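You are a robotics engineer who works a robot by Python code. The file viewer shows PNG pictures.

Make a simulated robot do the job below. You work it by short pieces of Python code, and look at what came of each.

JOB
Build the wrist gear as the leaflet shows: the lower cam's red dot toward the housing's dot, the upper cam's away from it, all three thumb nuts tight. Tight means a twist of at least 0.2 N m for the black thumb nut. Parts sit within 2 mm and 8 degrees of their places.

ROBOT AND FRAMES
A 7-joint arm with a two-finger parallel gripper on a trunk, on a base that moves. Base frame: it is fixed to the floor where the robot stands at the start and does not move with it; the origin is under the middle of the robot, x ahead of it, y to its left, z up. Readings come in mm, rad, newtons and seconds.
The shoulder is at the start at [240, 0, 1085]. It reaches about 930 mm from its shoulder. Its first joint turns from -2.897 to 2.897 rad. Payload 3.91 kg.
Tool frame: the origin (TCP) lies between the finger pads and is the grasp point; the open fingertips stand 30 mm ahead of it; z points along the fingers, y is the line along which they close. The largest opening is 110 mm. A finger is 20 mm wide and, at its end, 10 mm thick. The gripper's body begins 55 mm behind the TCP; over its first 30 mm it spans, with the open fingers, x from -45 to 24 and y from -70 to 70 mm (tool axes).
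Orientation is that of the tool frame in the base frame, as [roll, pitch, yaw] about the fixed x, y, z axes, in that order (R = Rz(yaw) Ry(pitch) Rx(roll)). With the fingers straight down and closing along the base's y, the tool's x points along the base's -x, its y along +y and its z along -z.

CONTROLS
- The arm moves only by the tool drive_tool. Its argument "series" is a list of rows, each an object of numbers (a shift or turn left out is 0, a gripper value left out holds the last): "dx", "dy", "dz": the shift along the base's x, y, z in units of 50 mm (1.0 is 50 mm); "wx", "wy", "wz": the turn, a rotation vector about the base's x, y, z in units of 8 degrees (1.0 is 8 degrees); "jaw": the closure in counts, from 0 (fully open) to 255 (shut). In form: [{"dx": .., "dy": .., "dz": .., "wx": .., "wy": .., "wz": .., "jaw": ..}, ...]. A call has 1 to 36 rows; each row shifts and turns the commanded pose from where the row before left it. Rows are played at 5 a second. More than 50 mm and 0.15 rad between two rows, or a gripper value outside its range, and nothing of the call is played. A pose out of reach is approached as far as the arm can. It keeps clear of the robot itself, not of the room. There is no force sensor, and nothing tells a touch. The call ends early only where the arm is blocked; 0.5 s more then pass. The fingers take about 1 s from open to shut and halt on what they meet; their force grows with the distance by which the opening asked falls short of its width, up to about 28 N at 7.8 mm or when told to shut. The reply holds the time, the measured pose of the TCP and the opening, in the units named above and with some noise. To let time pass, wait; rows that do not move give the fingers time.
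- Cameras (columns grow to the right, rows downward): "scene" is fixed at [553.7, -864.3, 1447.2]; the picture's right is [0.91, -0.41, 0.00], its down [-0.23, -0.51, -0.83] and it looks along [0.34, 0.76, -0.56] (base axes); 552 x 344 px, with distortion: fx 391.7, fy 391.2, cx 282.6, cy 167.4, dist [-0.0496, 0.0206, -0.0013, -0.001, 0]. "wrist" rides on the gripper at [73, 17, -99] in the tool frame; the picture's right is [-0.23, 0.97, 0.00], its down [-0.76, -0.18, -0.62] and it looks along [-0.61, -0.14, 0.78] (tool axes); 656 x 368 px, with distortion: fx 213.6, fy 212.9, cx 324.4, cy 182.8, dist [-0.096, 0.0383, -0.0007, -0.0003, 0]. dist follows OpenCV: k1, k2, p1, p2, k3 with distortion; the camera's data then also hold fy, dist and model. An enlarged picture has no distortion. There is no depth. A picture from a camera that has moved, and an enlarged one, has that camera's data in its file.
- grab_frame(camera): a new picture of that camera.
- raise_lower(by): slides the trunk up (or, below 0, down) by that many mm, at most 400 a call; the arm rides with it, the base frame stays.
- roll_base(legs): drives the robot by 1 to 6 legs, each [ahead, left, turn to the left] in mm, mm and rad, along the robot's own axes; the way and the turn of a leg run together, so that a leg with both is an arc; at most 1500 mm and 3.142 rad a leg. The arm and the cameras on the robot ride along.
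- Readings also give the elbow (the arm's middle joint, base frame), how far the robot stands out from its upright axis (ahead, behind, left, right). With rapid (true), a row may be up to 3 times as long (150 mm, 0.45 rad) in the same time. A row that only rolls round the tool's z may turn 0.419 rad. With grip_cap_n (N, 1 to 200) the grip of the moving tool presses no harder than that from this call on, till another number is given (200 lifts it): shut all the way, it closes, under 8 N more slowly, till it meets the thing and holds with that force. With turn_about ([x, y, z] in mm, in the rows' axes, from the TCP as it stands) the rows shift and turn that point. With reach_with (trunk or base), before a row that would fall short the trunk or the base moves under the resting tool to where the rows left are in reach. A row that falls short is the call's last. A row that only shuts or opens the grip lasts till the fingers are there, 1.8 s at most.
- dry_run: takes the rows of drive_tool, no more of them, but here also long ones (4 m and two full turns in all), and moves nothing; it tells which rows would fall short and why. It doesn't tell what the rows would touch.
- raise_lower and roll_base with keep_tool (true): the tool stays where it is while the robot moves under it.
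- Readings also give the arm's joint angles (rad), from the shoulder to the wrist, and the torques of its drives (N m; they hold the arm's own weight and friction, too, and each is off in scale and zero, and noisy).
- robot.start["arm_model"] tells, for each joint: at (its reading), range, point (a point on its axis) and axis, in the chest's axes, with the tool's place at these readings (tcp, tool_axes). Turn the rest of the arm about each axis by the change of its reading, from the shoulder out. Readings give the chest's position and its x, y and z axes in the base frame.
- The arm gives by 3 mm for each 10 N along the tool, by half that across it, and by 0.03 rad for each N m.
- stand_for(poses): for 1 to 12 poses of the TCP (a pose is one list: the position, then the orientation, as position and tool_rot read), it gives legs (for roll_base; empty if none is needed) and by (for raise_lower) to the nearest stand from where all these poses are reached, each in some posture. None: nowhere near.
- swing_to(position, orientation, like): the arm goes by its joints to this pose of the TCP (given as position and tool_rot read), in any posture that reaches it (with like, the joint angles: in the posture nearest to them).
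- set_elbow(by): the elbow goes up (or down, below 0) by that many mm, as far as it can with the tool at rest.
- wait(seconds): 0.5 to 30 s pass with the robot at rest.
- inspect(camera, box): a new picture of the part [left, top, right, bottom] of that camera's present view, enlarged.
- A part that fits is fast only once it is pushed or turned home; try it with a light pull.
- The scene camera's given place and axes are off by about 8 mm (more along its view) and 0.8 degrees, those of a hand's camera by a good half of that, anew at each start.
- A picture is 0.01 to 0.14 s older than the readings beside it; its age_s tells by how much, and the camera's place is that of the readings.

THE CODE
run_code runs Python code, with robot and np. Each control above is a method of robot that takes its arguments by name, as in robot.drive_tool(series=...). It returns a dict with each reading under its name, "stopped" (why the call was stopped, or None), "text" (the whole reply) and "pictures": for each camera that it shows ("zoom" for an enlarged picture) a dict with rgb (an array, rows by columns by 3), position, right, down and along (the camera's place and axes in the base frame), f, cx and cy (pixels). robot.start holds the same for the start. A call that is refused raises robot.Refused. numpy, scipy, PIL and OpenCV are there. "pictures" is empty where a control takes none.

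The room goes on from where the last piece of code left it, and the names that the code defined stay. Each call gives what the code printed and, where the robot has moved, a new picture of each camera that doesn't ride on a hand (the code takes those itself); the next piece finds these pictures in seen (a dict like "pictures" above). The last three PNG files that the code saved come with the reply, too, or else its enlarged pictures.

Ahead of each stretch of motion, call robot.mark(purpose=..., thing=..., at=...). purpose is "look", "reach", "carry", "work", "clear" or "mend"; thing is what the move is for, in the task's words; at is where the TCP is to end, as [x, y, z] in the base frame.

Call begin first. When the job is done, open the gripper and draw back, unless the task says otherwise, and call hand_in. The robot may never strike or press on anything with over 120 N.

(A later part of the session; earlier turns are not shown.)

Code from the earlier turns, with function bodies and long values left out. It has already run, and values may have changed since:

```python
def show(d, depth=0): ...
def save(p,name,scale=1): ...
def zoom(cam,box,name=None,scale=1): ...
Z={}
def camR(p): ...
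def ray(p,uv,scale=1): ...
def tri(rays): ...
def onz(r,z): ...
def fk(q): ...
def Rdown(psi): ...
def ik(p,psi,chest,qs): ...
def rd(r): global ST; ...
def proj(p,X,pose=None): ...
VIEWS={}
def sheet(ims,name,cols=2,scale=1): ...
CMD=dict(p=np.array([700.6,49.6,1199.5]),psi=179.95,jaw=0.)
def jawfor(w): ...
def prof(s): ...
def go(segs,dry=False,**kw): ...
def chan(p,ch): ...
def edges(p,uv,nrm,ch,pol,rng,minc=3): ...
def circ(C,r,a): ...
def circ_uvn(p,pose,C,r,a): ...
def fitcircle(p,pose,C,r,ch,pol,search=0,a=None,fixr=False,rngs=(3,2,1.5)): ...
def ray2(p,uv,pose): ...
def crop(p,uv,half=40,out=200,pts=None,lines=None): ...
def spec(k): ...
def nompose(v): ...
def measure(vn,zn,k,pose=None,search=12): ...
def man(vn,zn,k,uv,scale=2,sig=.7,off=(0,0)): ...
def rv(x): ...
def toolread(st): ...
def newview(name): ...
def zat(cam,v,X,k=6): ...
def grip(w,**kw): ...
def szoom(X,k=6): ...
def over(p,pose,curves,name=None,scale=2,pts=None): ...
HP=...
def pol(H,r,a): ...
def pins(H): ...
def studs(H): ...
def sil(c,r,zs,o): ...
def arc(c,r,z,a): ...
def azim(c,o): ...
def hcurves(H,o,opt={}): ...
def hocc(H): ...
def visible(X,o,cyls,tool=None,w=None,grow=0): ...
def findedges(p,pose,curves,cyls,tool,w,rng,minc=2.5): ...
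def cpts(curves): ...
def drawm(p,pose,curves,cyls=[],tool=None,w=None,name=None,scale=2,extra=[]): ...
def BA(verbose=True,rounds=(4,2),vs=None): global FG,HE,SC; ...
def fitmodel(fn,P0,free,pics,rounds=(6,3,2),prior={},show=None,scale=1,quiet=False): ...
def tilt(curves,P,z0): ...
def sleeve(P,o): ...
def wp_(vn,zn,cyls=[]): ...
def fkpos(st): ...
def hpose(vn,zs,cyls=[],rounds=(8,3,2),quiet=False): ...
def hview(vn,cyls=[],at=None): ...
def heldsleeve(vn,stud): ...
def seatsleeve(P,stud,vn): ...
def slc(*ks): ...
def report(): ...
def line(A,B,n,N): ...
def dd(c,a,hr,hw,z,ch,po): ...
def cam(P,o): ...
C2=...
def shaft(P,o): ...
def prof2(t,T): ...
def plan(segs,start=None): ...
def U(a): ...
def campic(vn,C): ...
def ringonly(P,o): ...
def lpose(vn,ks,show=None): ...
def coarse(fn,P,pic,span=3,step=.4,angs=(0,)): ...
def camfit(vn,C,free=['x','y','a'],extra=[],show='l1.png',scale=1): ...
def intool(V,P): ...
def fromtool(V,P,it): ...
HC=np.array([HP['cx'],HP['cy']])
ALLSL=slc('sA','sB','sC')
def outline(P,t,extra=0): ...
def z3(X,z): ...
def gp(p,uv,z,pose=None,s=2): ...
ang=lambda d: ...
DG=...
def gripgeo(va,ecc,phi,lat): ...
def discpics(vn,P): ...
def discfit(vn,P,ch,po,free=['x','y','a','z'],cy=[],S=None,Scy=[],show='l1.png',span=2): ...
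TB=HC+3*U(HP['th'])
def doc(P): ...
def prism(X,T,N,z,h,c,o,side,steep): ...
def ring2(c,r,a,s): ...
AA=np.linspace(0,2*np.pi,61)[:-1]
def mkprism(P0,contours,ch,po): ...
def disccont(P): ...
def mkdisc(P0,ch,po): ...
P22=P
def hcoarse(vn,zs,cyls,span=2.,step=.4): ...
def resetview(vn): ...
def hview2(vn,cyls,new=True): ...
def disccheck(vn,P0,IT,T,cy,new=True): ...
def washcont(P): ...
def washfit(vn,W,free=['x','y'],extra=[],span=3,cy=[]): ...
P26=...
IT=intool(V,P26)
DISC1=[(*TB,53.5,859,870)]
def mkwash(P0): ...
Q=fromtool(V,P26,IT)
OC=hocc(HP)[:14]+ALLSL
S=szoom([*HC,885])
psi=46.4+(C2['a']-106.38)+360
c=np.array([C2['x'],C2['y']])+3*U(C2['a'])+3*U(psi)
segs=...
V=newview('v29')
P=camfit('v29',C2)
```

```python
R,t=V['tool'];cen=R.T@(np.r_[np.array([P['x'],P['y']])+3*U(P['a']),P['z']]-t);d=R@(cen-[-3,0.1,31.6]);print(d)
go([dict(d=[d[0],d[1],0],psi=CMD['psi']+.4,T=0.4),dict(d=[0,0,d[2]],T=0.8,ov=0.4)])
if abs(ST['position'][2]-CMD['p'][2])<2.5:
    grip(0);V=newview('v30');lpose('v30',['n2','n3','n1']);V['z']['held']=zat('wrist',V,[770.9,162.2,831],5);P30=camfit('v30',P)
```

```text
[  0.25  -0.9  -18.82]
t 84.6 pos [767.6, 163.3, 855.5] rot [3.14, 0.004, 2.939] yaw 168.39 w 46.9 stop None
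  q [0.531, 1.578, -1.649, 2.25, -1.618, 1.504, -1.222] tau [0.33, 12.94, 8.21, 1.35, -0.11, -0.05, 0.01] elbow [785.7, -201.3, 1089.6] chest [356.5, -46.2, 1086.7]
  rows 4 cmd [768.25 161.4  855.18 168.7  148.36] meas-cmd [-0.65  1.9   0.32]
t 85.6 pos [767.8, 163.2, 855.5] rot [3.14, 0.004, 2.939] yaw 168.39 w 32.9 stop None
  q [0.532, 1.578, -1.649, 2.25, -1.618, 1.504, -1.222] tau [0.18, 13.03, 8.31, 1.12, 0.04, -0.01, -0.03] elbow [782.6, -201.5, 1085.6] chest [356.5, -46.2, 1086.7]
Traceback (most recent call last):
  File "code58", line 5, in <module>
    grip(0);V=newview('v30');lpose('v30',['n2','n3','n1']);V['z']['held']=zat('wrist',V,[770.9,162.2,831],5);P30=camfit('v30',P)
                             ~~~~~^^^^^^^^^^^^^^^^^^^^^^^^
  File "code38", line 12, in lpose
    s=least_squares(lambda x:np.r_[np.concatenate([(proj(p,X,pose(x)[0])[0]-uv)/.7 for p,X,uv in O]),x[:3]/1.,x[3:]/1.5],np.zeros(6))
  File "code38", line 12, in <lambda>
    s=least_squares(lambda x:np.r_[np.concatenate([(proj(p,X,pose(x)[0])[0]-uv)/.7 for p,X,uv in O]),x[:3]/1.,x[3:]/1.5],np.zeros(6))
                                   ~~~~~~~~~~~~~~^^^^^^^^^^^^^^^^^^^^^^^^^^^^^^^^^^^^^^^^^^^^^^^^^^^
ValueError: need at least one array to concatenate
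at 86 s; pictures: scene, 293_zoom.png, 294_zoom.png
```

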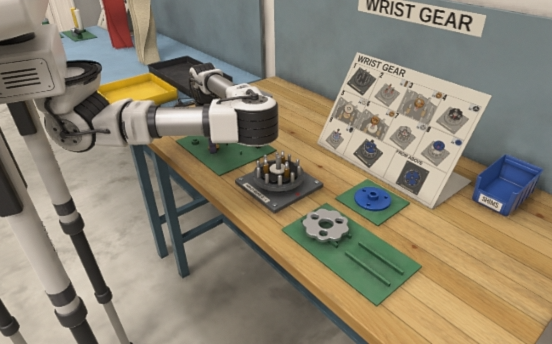

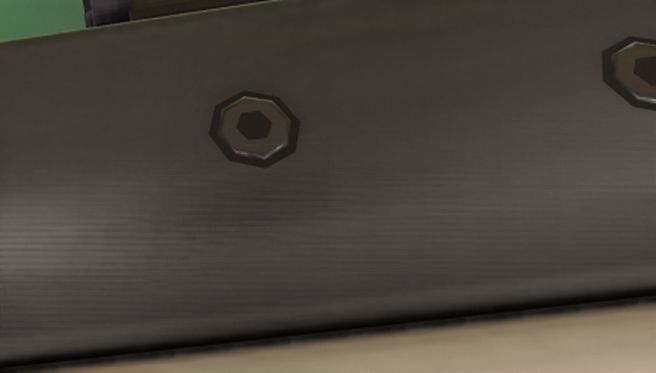

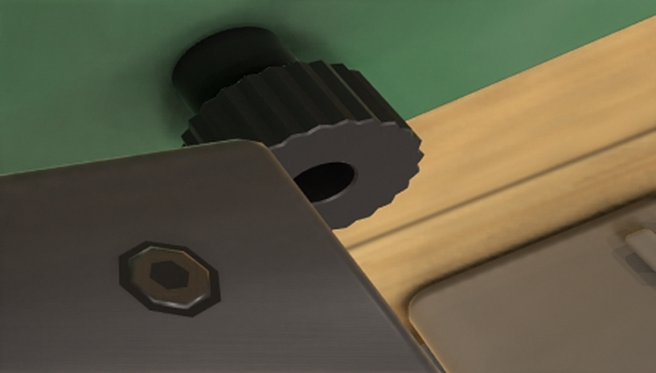

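```python
V['z']['held']=zat('wrist',V,[770.9,162.2,831],5);P30=camfit('v30',P,show='l2.png')
IT=intool(V,P30);IT=(IT[0]+[-.4,0,.55],IT[1])
psi=(HP['th']+180-IT[1])%360;c=HC-IT[0][0]*U(psi)-IT[0][1]*U(psi-90)-[-.2,1.2];print(psi,c)
assert 42<psi<51
robot.mark(purpose='carry',thing='upper cam',at=[c[0],c[1],905.5])
go([dict(p=[None,None,960],T=1.1),dict(p=[c[0],c[1],None],psi=psi+.1,ov=0.9),dict(p=[None,None,946],T=0.7,ov=0.5)])
TG=HC-3*U(HP['th']);WASH=[(*HC,23.3,869,874)]
V=hview2('v31',ALLSL+DISC1+WASH+[(*TG,17.5,913,925)]);V['z']['held']=zat('wrist',V,[*HC,917],5);S=szoom([*HC,910])
Q=fromtool(V,P30,IT);print('pred',{k:round(float(Q[k]),2) for k in 'xyza'})
P=camfit('v31',Q,['x','y','z','a','tx','ty'],[(S,SC,[],V['tool'],33)])
print('to go',HC-[P['x'],P['y']],HP['th']+180-P['a'])
```

```text
x=773.24(0.02) y=163.78(0.02) a=-131.68(0.13) [(130, 0.21)]
hole in tool [-4.55  2.74 31.27] centre [-3.05  0.14 31.26] angle -300.07242887688966
46.45264261515791 [882.25 -83.27]
t 90.1 pos [881.2, -81.0, 947.4] rot [3.14, -0.003, 0.809] yaw 46.35 w 32.9 stop None
  q [1.131, 1.763, -1.508, 2.063, -1.375, 1.534, 0.124] tau [0.27, 13.82, 9.04, -0.5, -0.11, -0.09, -0.05] elbow [640.0, -350.8, 1158.2] chest [357.4, -46.3, 1085.9]
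  rows 21 cmd [882.25 -83.27 946.    46.55 255.  ] meas-cmd [-1.05  2.27  1.4 ]
v31 tool [882.16 -80.85 947.4 ] -cmd [-0.09  2.42  1.4 ] yaw 46.45 tilt [1.92 1.88] n 358 mad 0.36 sd [0.05 0.05 0.06 0.63 0.7  0.36]
pred {'x': 880.79, 'y': -86.27, 'z': 915.57, 'a': 106.38}
x=880.81(0.04) y=-86.07(0.03) z=915.46(0.03) a=106.41(0.16) tx=-3.58(2.60) ty=-10.01(2.31) [(155, 0.34), (108, 0.3)]
hole in tool [-4.8   2.61 31.92] centre [-3.3   0.01 31.93] angle 59.959769737776135
to go [-0.18 -1.48] -0.03014775564403749
at 90 s; pictures: scene, l2.png, l1.png
```

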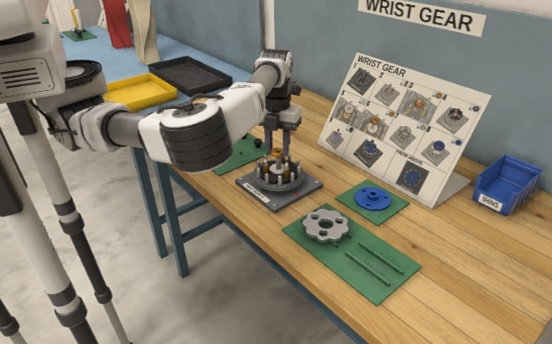

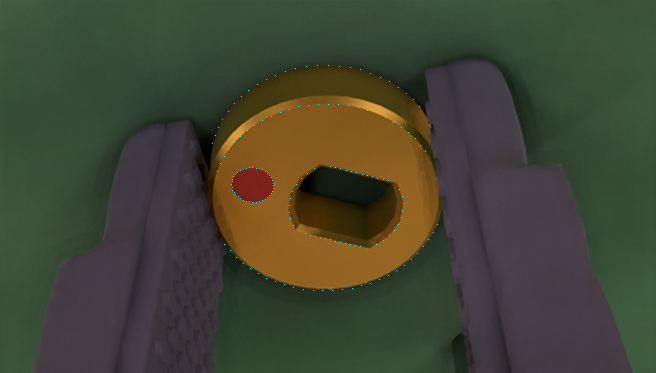

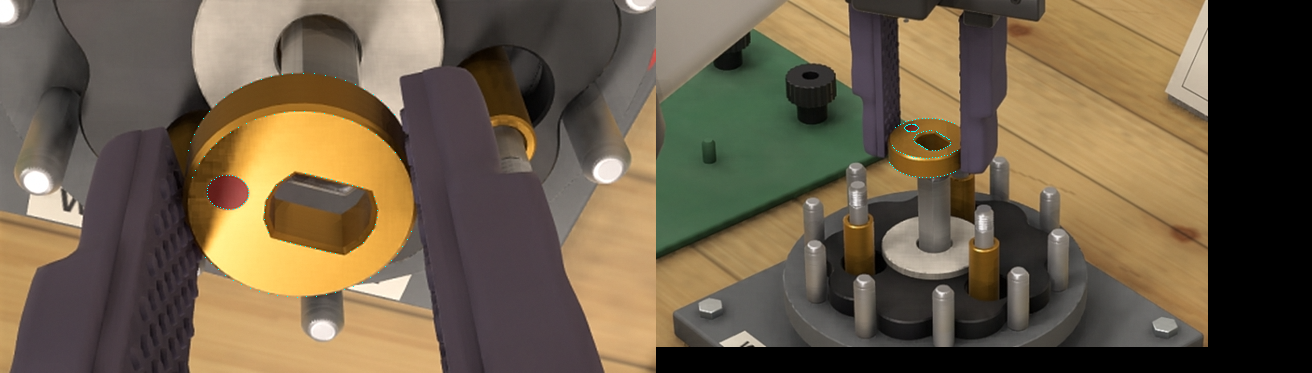

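```python
IT=intool(V,P);P31=P;dz=873.8-P['z']-1.0
go([dict(d=[-.15,-1.45,0],T=0.4),dict(d=[0,0,-14],T=0.9,ov=0.2),dict(d=[0,0,dz+14],T=1.1,ov=0.35)])
V=hview2('v32',ALLSL+DISC1+WASH+[(*TG,17.5,873,885)]);V['z']['held']=zat('wrist',V,[*HC,882],5);S=szoom([*HC,885])
Q=fromtool(V,P31,IT);print('pred',{k:round(float(Q[k]),2) for k in 'xyza'})
P=camfit('v32',Q,['x','y','z','a'],[(S,SC,OC,V['tool'],33)])
```

```text
t 92.3 pos [881.9, -83.5, 905.4] rot [3.14, -0.002, 0.809] yaw 46.35 w 32.9 stop None
  q [1.127, 1.712, -1.581, 2.075, -1.454, 1.492, 0.131] tau [-0.2, 13.79, 7.56, -0.13, -0.08, -0.12, -0.01] elbow [641.1, -355.3, 1134.9] chest [356.7, -45.8, 1084.2]
  rows 10 cmd [882.1  -84.72 903.34  46.55 255.  ] meas-cmd [-0.2   1.22  2.06]
v32 tool [882.22 -82.65 905.85] -cmd [0.12 2.08 2.51] yaw 46.46 tilt [1.38 1.22] n 248 mad 0.30 sd [0.03 0.02 0.05 0.61 0.64 0.34]
pred {'x': 880.85, 'y': -87.88, 'z': 873.92, 'a': 106.42}
x=880.93(0.03) y=-87.86(0.02) z=874.11(0.04) a=106.50(0.17) [(111, 0.5), (69, 0.39)]
hole in tool [-4.73  2.65 31.74] centre [-3.23  0.05 31.74] angle 60.03557750287204
at 92 s; pictures: scene, l1.png
```

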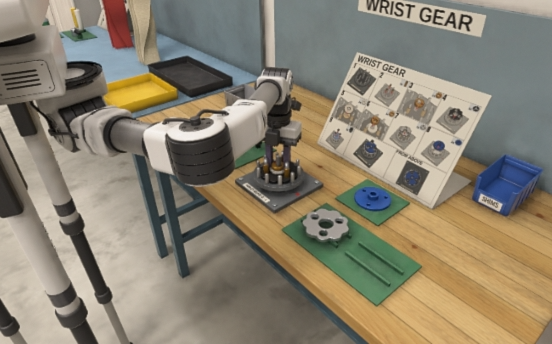

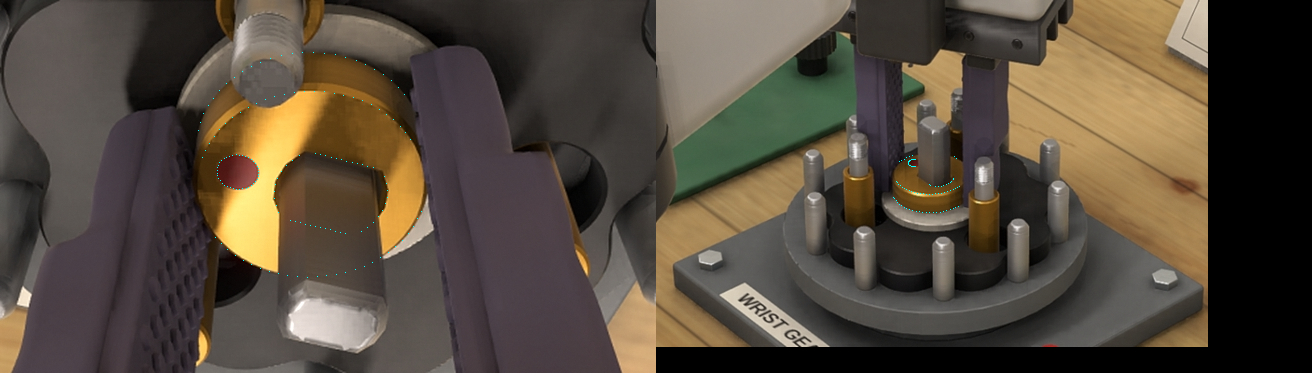

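```python
robot.mark(purpose='clear',thing='upper cam',at=[882.1,-84.7,955])
grip(43)
SHAPE={k:P22[k] for k in['h','c','off','rc','rh','e','Rh']}
S=szoom([906,-298,838],6);g0=dict(DG,**SHAPE);g0.update(z=833.5)
DG2=fitmodel(mkdisc(g0,'L',0),g0,['x','y','z','a'],[(S,SC,[],None,None),wp_('v5','house'),wp_('v1','discs')],rounds=(4,2))
psi=DG2['a']+180;c=np.array([DG2['x'],DG2['y']])-3*U(psi)
robot.mark(purpose='reach',thing='grey disc',at=[c[0],c[1],865.5])
segs=[dict(p=[None,None,958],T=0.9),dict(p=[c[0],c[1]-1.8,None],psi=psi+.1,w=110,ov=0.2),dict(p=[None,None,880],T=1.2,ov=0.6)]
go(segs,dry=True);go(segs)
V=newview('v33');P=discfit('v33',DG2,'L',0,span=4)
```

```text
t 93.3 pos [882.0, -84.2, 905.0] rot [3.137, 0.001, 0.81] yaw 46.41 w 45.3 stop None
  q [1.127, 1.71, -1.585, 2.073, -1.461, 1.491, 0.131] tau [-0.57, 13.17, 8.49, 1.41, 0.77, -0.17, 0.0] elbow [641.1, -355.3, 1134.9] chest [356.9, -46.0, 1084.1]
x=906.39(0.03) y=-298.68(0.02) z=833.50(0.02) a=-128.59(0.05) [(341, 0.36), (197, 0.18), (184, 0.2)]
16 rows
every row is in reach
t 96.8 pos [902.8, -301.5, 882.1] rot [3.14, -0.003, 0.895] yaw 51.28 w 108.1 stop None
  q [1.396, 1.632, -1.614, 1.754, -1.518, 1.513, -0.541] tau [0.51, 16.8, 9.51, 0.58, -0.11, -0.12, -0.01] elbow [553.7, -395.6, 1105.9] chest [356.8, -45.8, 1084.2]
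  rows 16 cmd [ 904.52 -302.83  880.     51.51    0.  ] meas-cmd [-1.72  1.33  2.1 ]
x=905.96(0.01) y=-300.44(0.01) a=-128.69(0.02) z=832.28(0.02) [(162, 0.2), (141, 0.25), (239, 0.2)]
in tool (array([ 2.63,  0.28, 48.43]), np.float64(-179.96812632579702))
at 97 s; pictures: scene, l1.png
```

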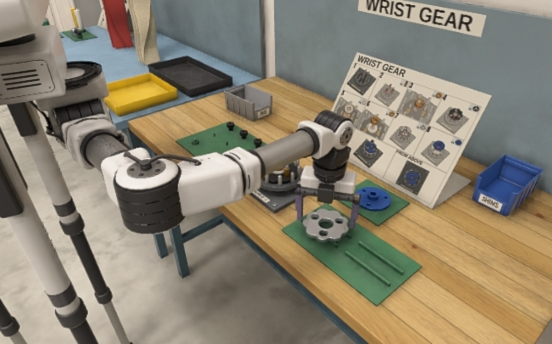

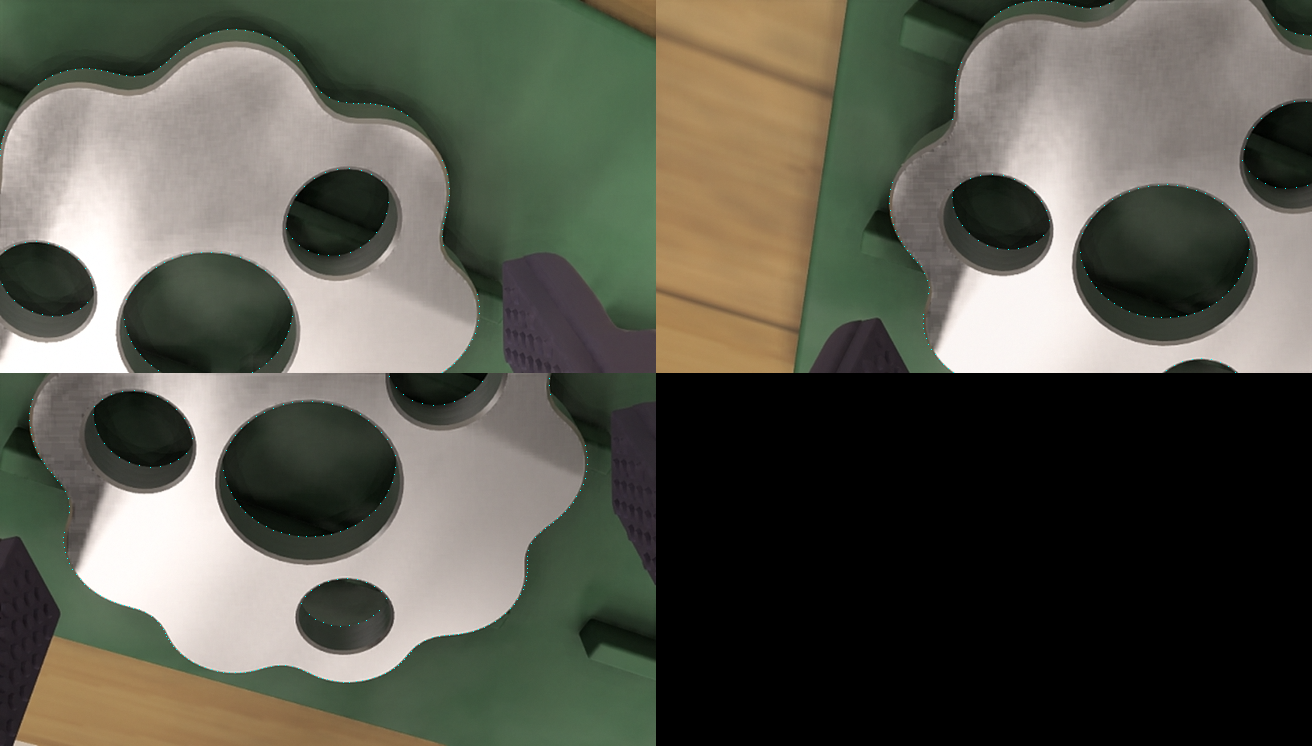

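```python
R,t=V['tool'];it=intool(V,P);d=R@(it[0]-[3,0.08,32.2]);print(d)
go([dict(d=[d[0],d[1],0],T=0.4),dict(d=[0,0,d[2]],T=0.9,ov=0.4)])
V=newview('v34');P=discfit('v34',P,'L',0,show=None);it=intool(V,P)
if abs(it[0][1])<1.2 and 30<it[0][2]<33.5:
    grip(0);V=newview('v35');P35=discfit('v35',P,'L',0,['x','y','a','z','tx','ty'],show=None)
    save(V['full'],'l1.png')
```

```text
[ -0.03  -0.39 -16.23]
t 98.1 pos [904.5, -300.8, 866.4] rot [3.14, -0.003, 0.895] yaw 51.28 w 108.2 stop None
  q [1.393, 1.613, -1.639, 1.751, -1.541, 1.494, -0.541] tau [-0.23, 15.9, 8.62, 0.05, -0.12, -0.13, -0.07] elbow [556.0, -393.7, 1099.1] chest [356.7, -45.8, 1084.2]
  rows 5 cmd [ 904.49 -303.22  863.77   51.51    0.  ] meas-cmd [0.01 2.42 2.63]
x=906.03(0.01) y=-300.26(0.01) a=-128.72(0.02) z=833.01(0.02) [(146, 0.15), (122, 0.37), (216, 0.28)]
in tool (array([ 2.54, -0.2 , 31.65]), np.float64(-180.00370309439523))
t 99.3 pos [904.5, -300.8, 866.4] rot [3.138, -0.003, 0.895] yaw 51.28 w 103.8 stop None
  q [1.393, 1.613, -1.639, 1.751, -1.541, 1.492, -0.541] tau [0.53, 15.99, 8.11, 0.75, -0.26, -0.48, 0.05] elbow [556.0, -393.7, 1099.1] chest [356.7, -45.7, 1084.2]
x=906.36(0.02) y=-300.43(0.01) a=-128.69(0.02) z=833.05(0.03) tx=-1.24(0.68) ty=1.50(0.62) [(142, 0.14), (119, 0.33), (206, 0.26)]
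in tool (array([ 2.62,  0.1 , 31.61]), np.float64(-179.97409659540864))
at 99 s; pictures: scene, l1.png
```

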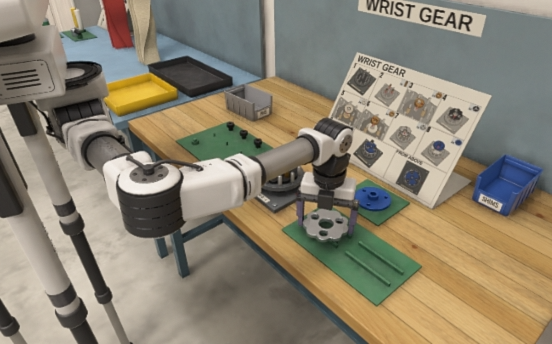

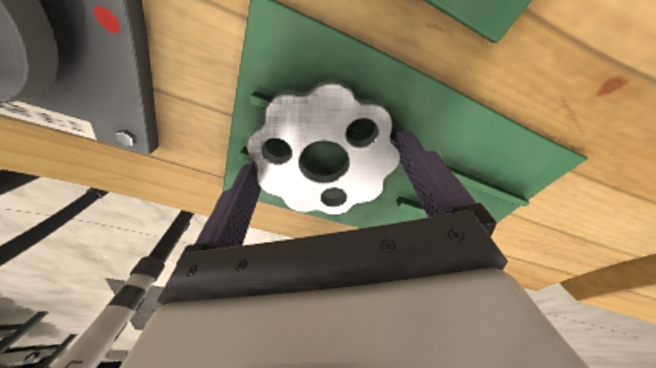

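```python
IT=intool(V,P35);psi=(HP['th']-IT[1])%360;c=TG-IT[0][0]*U(psi)-IT[0][1]*U(psi-90)-[.8,1.5];print(psi,c)
robot.mark(purpose='carry',thing='grey disc',at=[c[0],c[1],905.5])
go([dict(p=[None,None,959],T=1.2),dict(p=[c[0],c[1],None],psi=psi+.1,ov=0.7),dict(p=[None,None,945],T=0.6,ov=0.2)])
CAM2=[(*TG,17.3,873,884)]
V,P=disccheck('v36',P35,IT,TG,ALLSL+DISC1+WASH+CAM2)
```

```text
106.3543103336769 [879.61 -88.71]
t 103.4 pos [878.8, -87.3, 947.9] rot [3.139, -0.004, 1.855] yaw 106.28 w 103.8 stop None
  q [1.141, 1.686, -1.457, 2.068, -1.414, 1.609, -0.92] tau [0.57, 15.69, 10.71, -0.3, -0.01, -0.05, 0.01] elbow [638.6, -356.7, 1133.1] chest [357.0, -45.6, 1085.6]
  rows 16 cmd [879.61 -88.71 945.   106.45 255.  ] meas-cmd [-0.81  1.41  2.9 ]
v36 tool [879.64 -86.31 946.27] -cmd [0.03 2.4  1.27] yaw 106.33 tilt [1.38 3.85] n 181 mad 0.19 sd [0.08 0.08 0.12 0.95 0.92 0.5 ]
pred {'x': 879.05, 'y': -83.65, 'z': 914.68, 'a': -73.64}
x=879.04(0.01) y=-83.68(0.01) a=-73.64(0.02) z=914.61(0.02) tx=-2.08(0.59) ty=-0.61(0.51) [(132, 0.15), (113, 0.28), (207, 0.4), (249, 0.2)]
in tool (array([ 2.59,  0.09, 31.68]), np.float64(-179.975168417164))
to go [ 0.73 -0.99] 0.024450425852435842
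at 103 s; pictures: scene, l1.png
```

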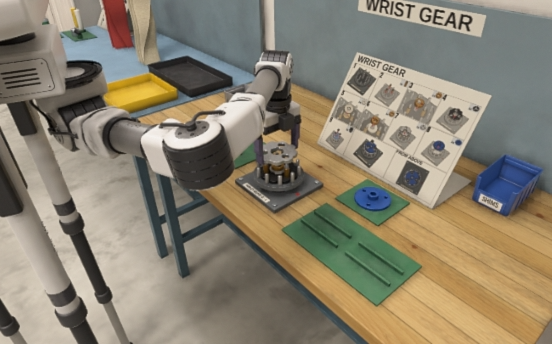

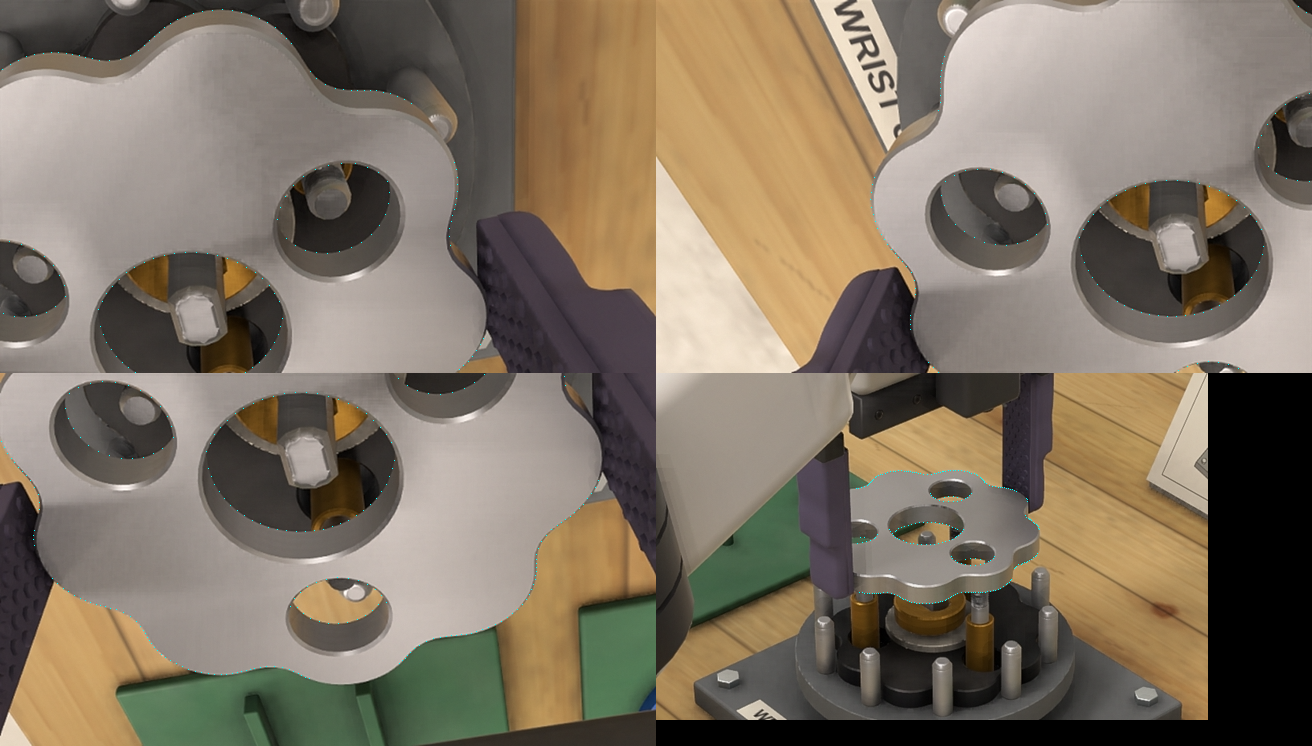

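```python
IT=intool(V,P);P36=P
go([dict(d=[.8,-1.05,0],T=0.4),dict(d=[0,0,-21.3],T=1.0,ov=0.4)])
V,P=disccheck('v37',P36,IT,TG,ALLSL+DISC1+WASH+CAM2)
```

```text
t 104.9 pos [879.8, -87.5, 925.8] rot [3.139, -0.004, 1.855] yaw 106.28 w 103.8 stop None
  q [1.145, 1.662, -1.501, 2.073, -1.457, 1.583, -0.923] tau [-0.15, 14.88, 10.45, -0.5, -0.05, -0.11, -0.06] elbow [636.3, -359.1, 1118.3] chest [356.9, -45.6, 1085.6]
  rows 5 cmd [880.41 -89.76 923.7  106.45 255.  ] meas-cmd [-0.61  2.26  2.1 ]
v37 tool [879.68 -87.98 925.58] -cmd [-0.73  1.78  1.88] yaw 106.34 tilt [0.77 3.87] n 153 mad 0.15 sd [0.04 0.05 0.07 0.89 0.66 0.49]
pred {'x': 879.06, 'y': -85.35, 'z': 893.91, 'a': -73.63}
x=879.07(0.01) y=-85.33(0.01) a=-73.64(0.02) z=893.91(0.02) tx=-2.57(0.63) ty=-1.72(0.60) [(126, 0.18), (97, 0.28), (174, 0.51), (222, 0.24)]
in tool (array([ 2.61,  0.1 , 31.68]), np.float64(-179.98422887631338))
to go [0.71 0.66] 0.022682917831261307
at 105 s; pictures: scene, l1.png
```

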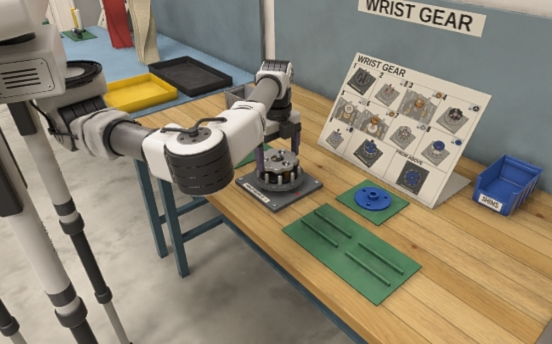

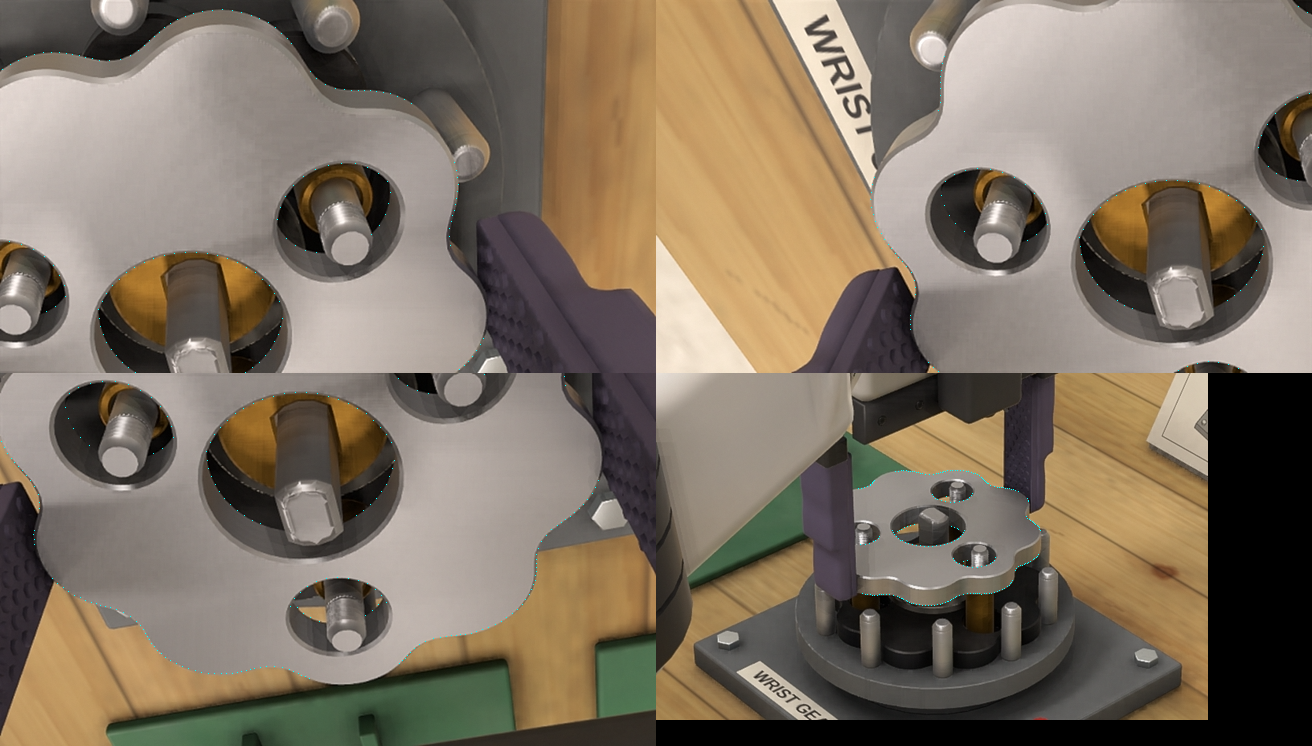

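```python
go([dict(d=[.7,.6,0],T=0.4),dict(d=[0,0,-21.5],T=1.6,ov=0.2)])
V,P=disccheck('v38',P36,IT,TG,ALLSL+DISC1+WASH)
```

```text
t 106.7 pos [881.2, -89.2, 906.1] rot [3.139, -0.002, 1.855] yaw 106.28 w 103.8 stop None
  q [1.14, 1.639, -1.543, 2.077, -1.497, 1.557, -0.92] tau [-0.3, 14.53, 8.62, -0.09, -0.12, -0.24, 0.04] elbow [638.0, -357.8, 1113.1] chest [356.8, -45.6, 1085.7]
  rows 9 cmd [881.11 -89.16 902.2  106.45 255.  ] meas-cmd [ 0.09 -0.04  3.9 ]
v38 tool [880.96 -87.17 905.51] -cmd [-0.16  1.99  3.31] yaw 106.34 tilt [0.81 1.92] n 189 mad 0.18 sd [0.02 0.03 0.05 0.76 0.55 0.36]
pred {'x': 880.34, 'y': -84.59, 'z': 873.84, 'a': -73.63}
x=880.31(0.01) y=-84.61(0.02) a=-73.68(0.03) z=873.80(0.03) tx=-1.39(0.72) ty=-0.27(0.79) [(92, 0.37), (65, 0.5), (140, 0.48), (156, 0.45)]
in tool (array([ 2.59,  0.06, 31.71]), np.float64(-180.0240225747577))
to go [-0.54 -0.06] 0.06361635319204595
at 107 s; pictures: scene, l1.png
```

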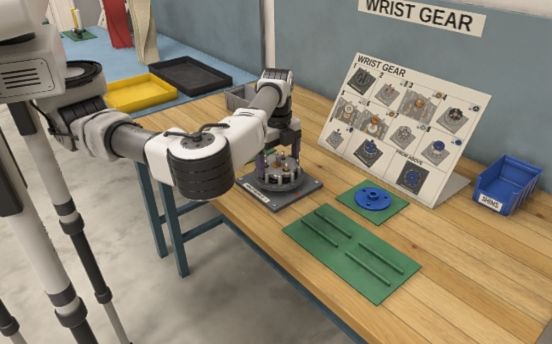

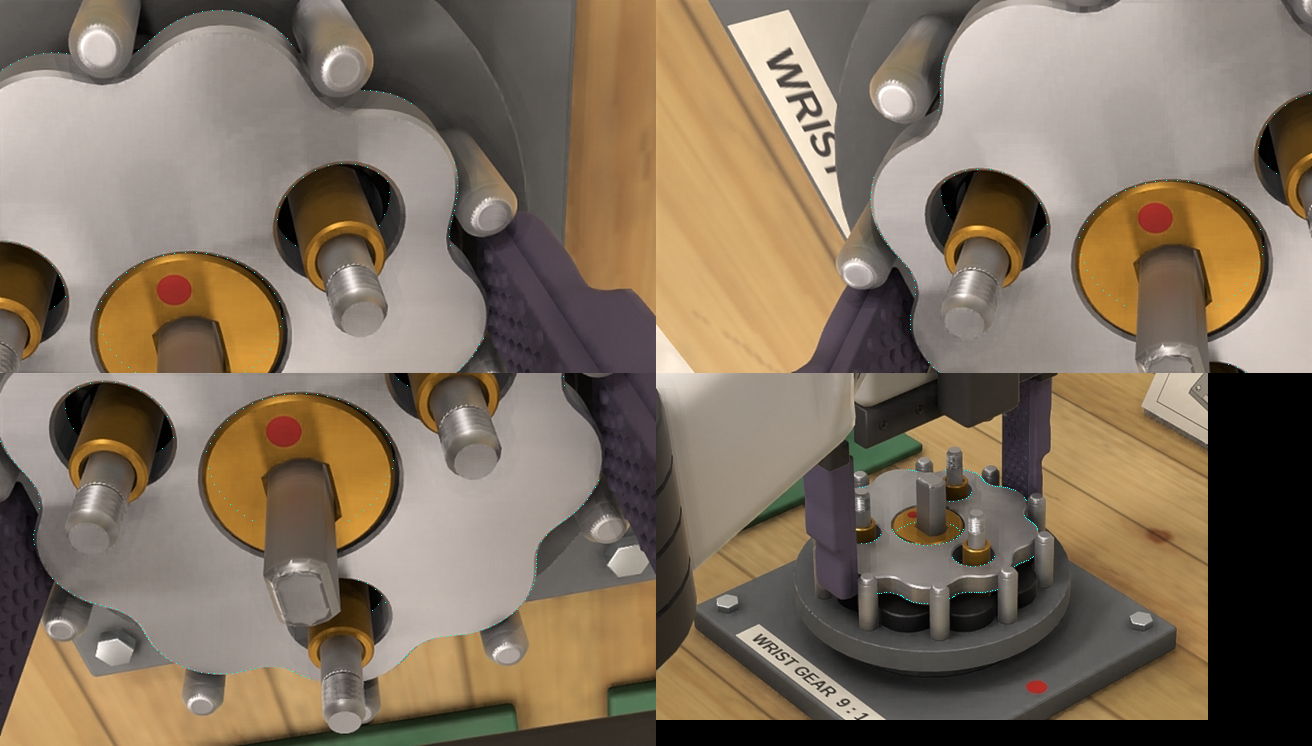

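```python
def covcont(P):
    c=np.array([P['x'],P['y']])
    return [ring2(c,P['r'],np.linspace(0,2*np.pi,181)[:-1],1)+(P['z'],P['h'],0)]
def mkcov(P0):
    f1=mkprism(P0,covcont,'RB',1)
    def fn(P,o):
        c=np.array([P['x'],P['y']]);zt=P['z']+P['h'];zb=zt+P['hb'];az=azim(c,o);C=[]
        for k in range(3):
            cc=c+P['Rh']*U(P['a']+120*k);C.append(arc(cc,P['rh'],zt-.4,AA[::2])+('L',0))
        C.append(arc(c,P['ri'],zb-.4,AA)+('B',1))
        C.append(arc(c,P['rb'],zt,az+np.linspace(-1.3,1.3,30))+('B',1))
        C.append(arc(c,P['rb']-.3,zb-.3,az+np.linspace(-1.3,1.3,30))+('B',-1))
        return f1(P,o)+tilt(C,P,P['z'])
    return fn
def boss(P): return [(P['x'],P['y'],P['rb']-1.5,P['z']+P['h']+1,P['z']+P['h']+P['hb']-1.5)]
SBL=szoom([1072,-252,832],6)
cb=gp(Z['blue'],(541,281),842);hb=gp(Z['blue'],(480,411),829.7);print(cb,hb-cb)
k0=dict(x=cb[0],y=cb[1],z=823.6,h=6,hb=12,r=45,rb=13.5,ri=7.5,rh=4.5,Rh=33,c=.6,a=ang(hb-cb),tx=0,ty=0)
print([ (vn,proj(VIEWS[vn]['full'],[cb[0],cb[1],830],VIEWS[vn]['pose'])[0].round()) for vn in ['v9','v12','v31','v38']])
V38=VIEWS['v38'];V38['z']['blue']=zat('wrist',V38,[cb[0],cb[1],830],5)
pics=[(SBL,SC,boss(k0),None,None),wp_('v1','blue',boss(k0)),wp_('v12','full' if 0 else 'a')][:2]+[(VIEWS['v12']['full'],VIEWS['v12']['pose'],boss(k0),None,None),(VIEWS['v9']['full'],VIEWS['v9']['pose'],boss(k0),VIEWS['v9']['tool'],12)]
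K=fitmodel(mkcov(k0),k0,['x','y','z','h','hb','r','rb','ri','rh','Rh','a'],pics,rounds=(6,4,2),show='l1.png')
```

```text
[1070.36 -249.66  842.  ] [-26.68 -19.05 -12.3 ]
[('v9', array([438., 202.])), ('v12', array([563.,  78.])), ('v31', array([602.,  44.])), ('v38', array([449., 244.]))]
x=1069.30(0.03) y=-250.76(0.02) z=823.72(0.06) h=7.21(0.08) hb=12.18(0.05) r=45.84(0.04) rb=13.98(0.05) ri=7.71(0.03) rh=4.45(0.03) Rh=33.01(0.04) a=-143.62(0.07) [(367, 0.26), (260, 0.31), (358, 0.38), (88, 0.95)]
at 107 s; pictures: l1.png
```

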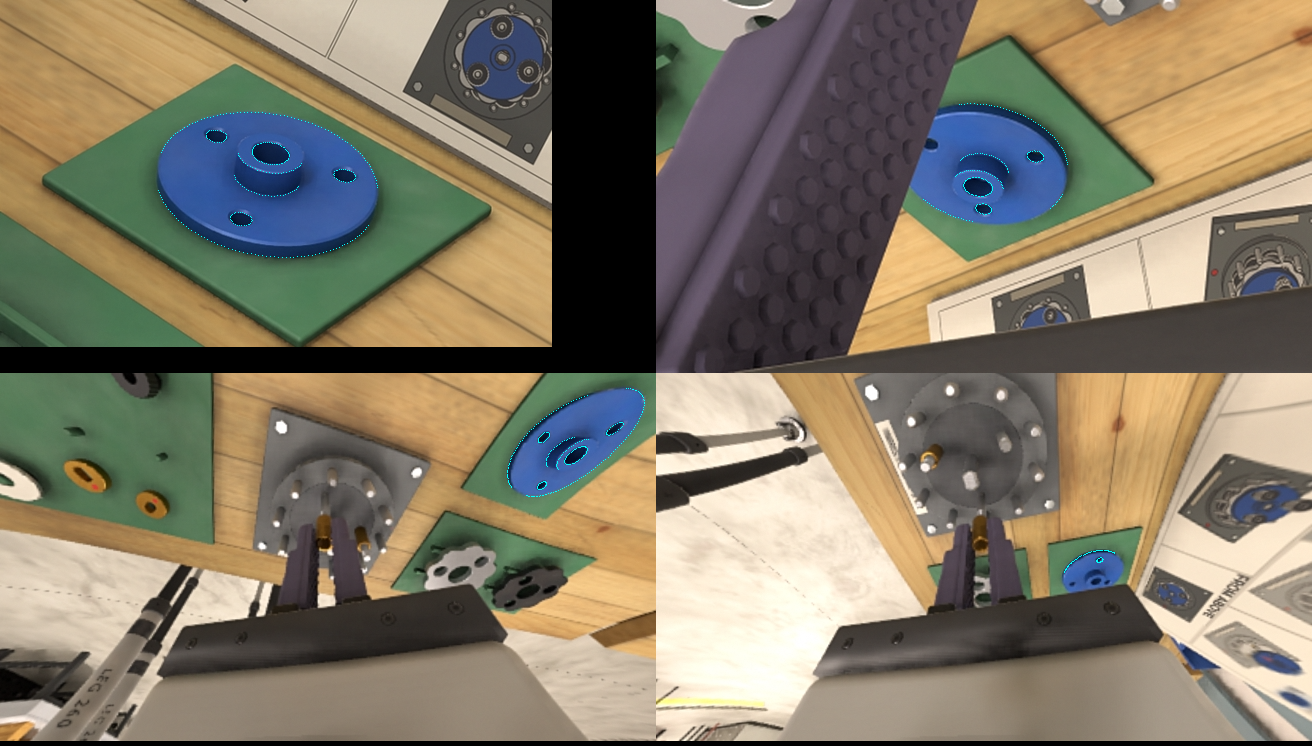

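```python
robot.mark(purpose='clear',thing='grey disc',at=[881.1,-89.2,955])
grip(110)
psi=K['a']+240;c=np.array([K['x'],K['y']])
robot.mark(purpose='reach',thing='blue cover',at=[c[0],c[1],863.7])
segs=[dict(p=[None,None,956],T=0.9),dict(p=[c[0],c[1]-1.8,None],psi=psi+.1,w=42,ov=0.2),dict(p=[None,None,880],T=1.2,ov=0.6)]
go(segs,dry=True);go(segs)
def covfit(vn,P,free=['x','y','a','z'],cy=[],S=None,show='l1.png',span=3):
    V=VIEWS[vn];R,t=V['tool'];c=np.array([P['x'],P['y'],P['z']+7])
    for k,X in dict(d1=c+22*R[:,1]+18*R[:,0],d2=c-22*R[:,1]+18*R[:,0],d3=c-15*R[:,0]).items():V['z'][k]=zat('wrist',V,X,4)
    pics=[wp_(vn,k,cy+boss(P)) for k in('d1','d2','d3')]
    Q=coarse(mkcov(P),P,pics[0],span=span) if span else P
    if S is not None:pics.append((S,SC,cy+boss(P),V['tool'],V['st']['width']))
    fn=mkcov(Q);P=fitmodel(fn,Q,free,pics,rounds=(5,3,2),prior=dict(tx=30,ty=30));print('in tool',intool(V,P))
    if show:sheet([drawm(p,po_,fn(P,po_[1]),c_,to,w,scale=1) for p,po_,c_,to,w in pics],show)
    return P
V=newview('v39');resetview('v39');P=covfit('v39',K)
```

```text
t 107.5 pos [879.1, -87.6, 904.4] rot [3.138, 0.002, 1.856] yaw 106.34 w 109.9 stop None
  q [1.14, 1.639, -1.548, 2.08, -1.501, 1.555, -0.916] tau [0.67, 13.76, 8.94, 0.51, -0.06, -0.11, -0.03] elbow [635.4, -357.0, 1109.0] chest [356.7, -45.6, 1085.6]
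17 rows
every row is in reach
t 111.5 pos [1067.4, -251.7, 881.7] rot [-3.139, -0.005, 1.686] yaw 96.6 w 41.7 stop None
  q [0.89, 1.593, -1.602, 1.134, -1.534, 1.553, -1.443] tau [0.01, 21.02, 8.16, 0.29, 0.01, -0.02, -0.07] elbow [711.8, -301.4, 1093.4] chest [356.7, -45.6, 1085.6]
  rows 17 cmd [1069.3  -252.56  880.     96.48  157.64] meas-cmd [-1.9   0.86  1.7 ]
x=1069.86(0.01) y=-252.79(0.02) a=-143.64(0.04) z=823.38(0.04) [(209, 0.38), (211, 0.32), (189, 0.42)]
in tool (array([-1.5 ,  0.94, 57.38]), np.float64(-240.241455698759))
at 112 s; pictures: scene, l1.png
```

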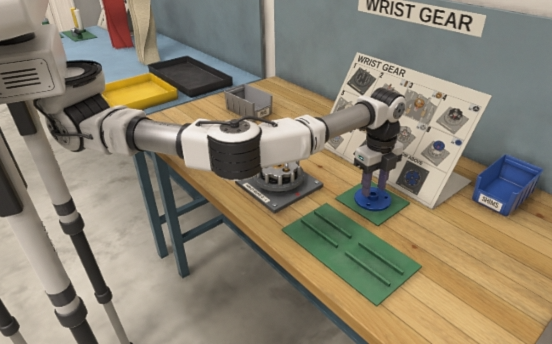

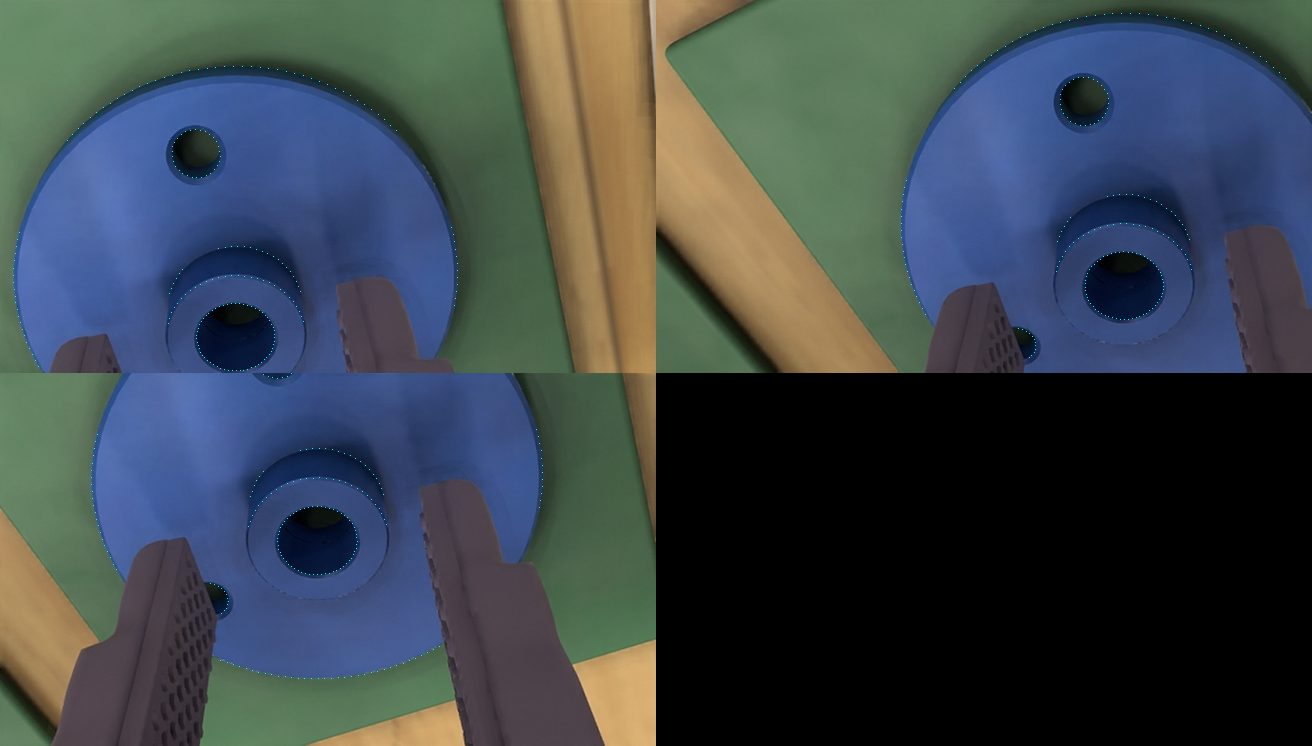

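```python
R,t=V['tool'];it=intool(V,P);d=R@(it[0]-[0,0.08,40]);print(d)
go([dict(d=[d[0],d[1],0],T=0.4),dict(d=[0,0,d[2]],T=0.8,ov=0.4)])
if abs(ST['position'][2]-CMD['p'][2])<3.5:
    grip(0);V=newview('v40');resetview('v40');P40=covfit('v40',P,['x','y','a','z','tx','ty'])
```

```text
[  0.97  -1.31 -17.39]
t 112.5 pos [1069.2, -251.8, 865.6] rot [-3.139, -0.005, 1.686] yaw 96.6 w 41.7 stop None
  q [0.885, 1.571, -1.618, 1.121, -1.546, 1.531, -1.452] tau [-0.23, 20.9, 8.04, 0.45, -0.07, -0.12, 0.01] elbow [712.7, -299.8, 1083.6] chest [356.7, -45.6, 1085.6]
  rows 4 cmd [1070.27 -253.87  862.61   96.48  157.64] meas-cmd [-1.07  2.07  2.99]
t 113.6 pos [1069.2, -251.6, 865.5] rot [-3.141, -0.004, 1.677] yaw 96.09 w 27.4 stop None
  q [0.885, 1.571, -1.618, 1.121, -1.546, 1.531, -1.443] tau [-0.07, 21.25, 8.27, 0.14, 0.05, 0.13, -0.08] elbow [711.8, -302.2, 1083.4] chest [356.7, -45.6, 1085.6]
x=1070.20(0.01) y=-251.78(0.02) a=-144.23(0.05) z=823.26(0.03) tx=-1.36(0.69) ty=-1.19(0.94) [(198, 0.32), (173, 0.48), (167, 0.34)]
in tool (array([ 0.57,  0.12, 40.52]), np.float64(-240.3171216781596))
at 114 s; pictures: scene, l1.png
```

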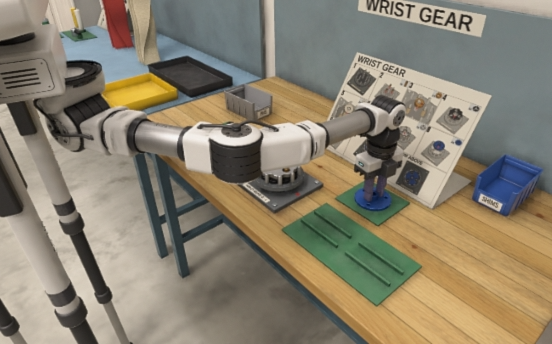

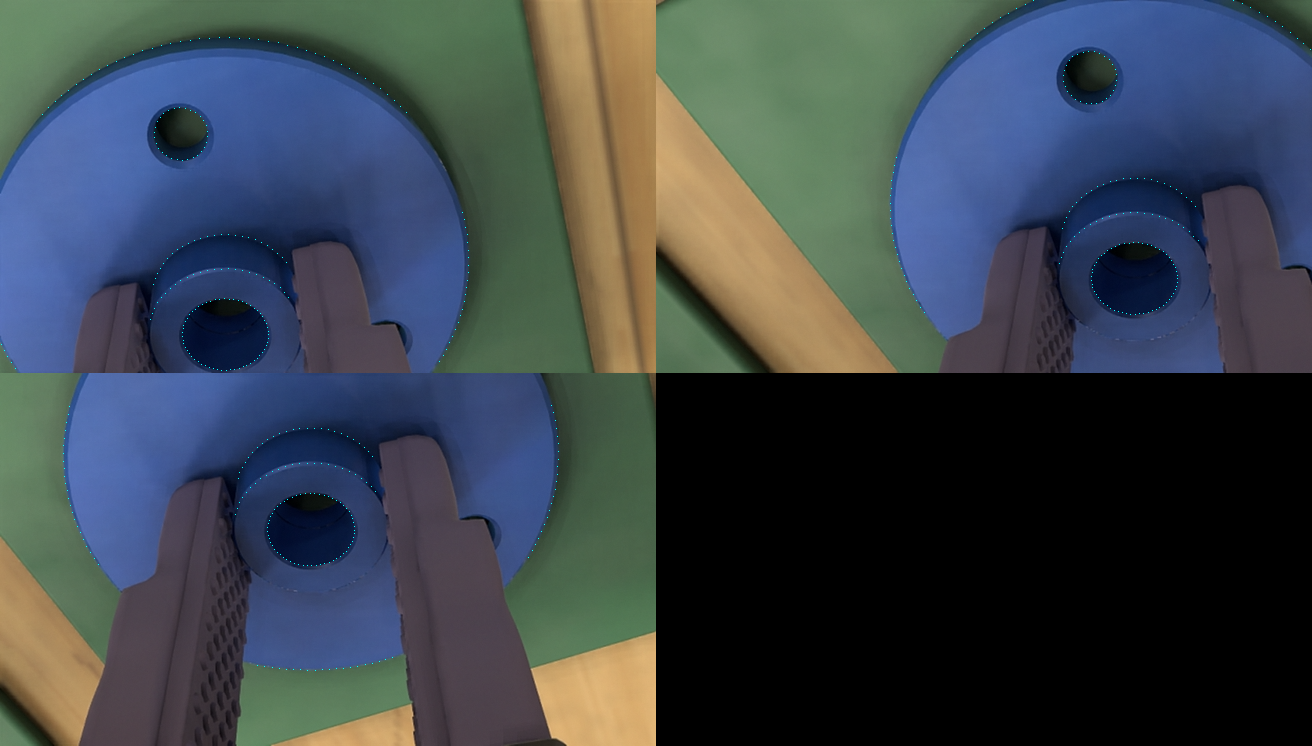

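```python
IT=intool(V,P40);psi=(HP['th']-IT[1])%360;c=HC-IT[0][0]*U(psi)-IT[0][1]*U(psi-90)-[.4,1.5];print(psi,c)
assert 160<psi<172
robot.mark(purpose='carry',thing='blue cover',at=[c[0],c[1],931.3])
go([dict(p=[None,None,966],T=1.2),dict(p=[c[0],c[1],None],psi=psi+.1,ov=0.8),dict(p=[None,None,952.8],T=0.6,ov=0.2)])
DISC2=[(*TG,53.5,873,884)];STACK=ALLSL+DISC1+DISC2
def covcheck(vn,P0,IT):
    v=newview(vn);resetview(vn);Q=fromtool(v,P0,IT)
    V=hview2(vn,STACK+[(Q['x'],Q['y'],46.5,Q['z']-.5,Q['z']+8)]+boss(Q),False);S=szoom([*HC,Q['z']],6);Q=fromtool(V,P0,IT);print('pred',{k:round(float(Q[k]),2) for k in 'xyza'})
    P=covfit(vn,Q,['x','y','a','z','tx','ty'],cy=hocc(HP)[10:14],S=S,span=0)
    print('to go',HC-[P['x'],P['y']],(HP['th']-P['a']+60)%120-60);return V,P
V,P=covcheck('v41',P40,IT)
```

```text
166.69733541642785 [880.75 -89.29]
t 117.3 pos [880.2, -86.4, 954.9] rot [-3.139, 0.0, 2.901] yaw 166.22 w 27.4 stop None
  q [1.129, 1.667, -1.422, 2.054, -1.417, 1.66, -1.965] tau [0.05, 14.33, 9.33, -0.11, -0.06, -0.07, 0.01] elbow [639.0, -356.6, 1125.1] chest [356.6, -46.6, 1082.5]
  rows 17 cmd [880.75 -89.29 952.8  166.8  255.  ] meas-cmd [-0.55  2.89  2.1 ]
v41 tool [881.21 -86.88 955.44] -cmd [0.46 2.41 2.64] yaw 166.36 tilt [-3.86 -3.12] n 211 mad 0.43 sd [0.1  0.09 0.09 0.97 1.07 0.52]
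pred {'x': 880.52, 'y': -86.76, 'z': 914.93, 'a': -73.95}
x=880.67(0.01) y=-86.96(0.02) a=-73.98(0.05) z=914.37(0.02) tx=-5.39(0.65) ty=-0.44(0.74) [(185, 0.59), (153, 0.57), (165, 0.64), (207, 0.42)]
in tool (array([ 0.38, -0.04, 41.08]), np.float64(-240.34074115673656))
to go [-0.05 -0.59] 0.357476503203884
at 117 s; pictures: scene, l1.png
```

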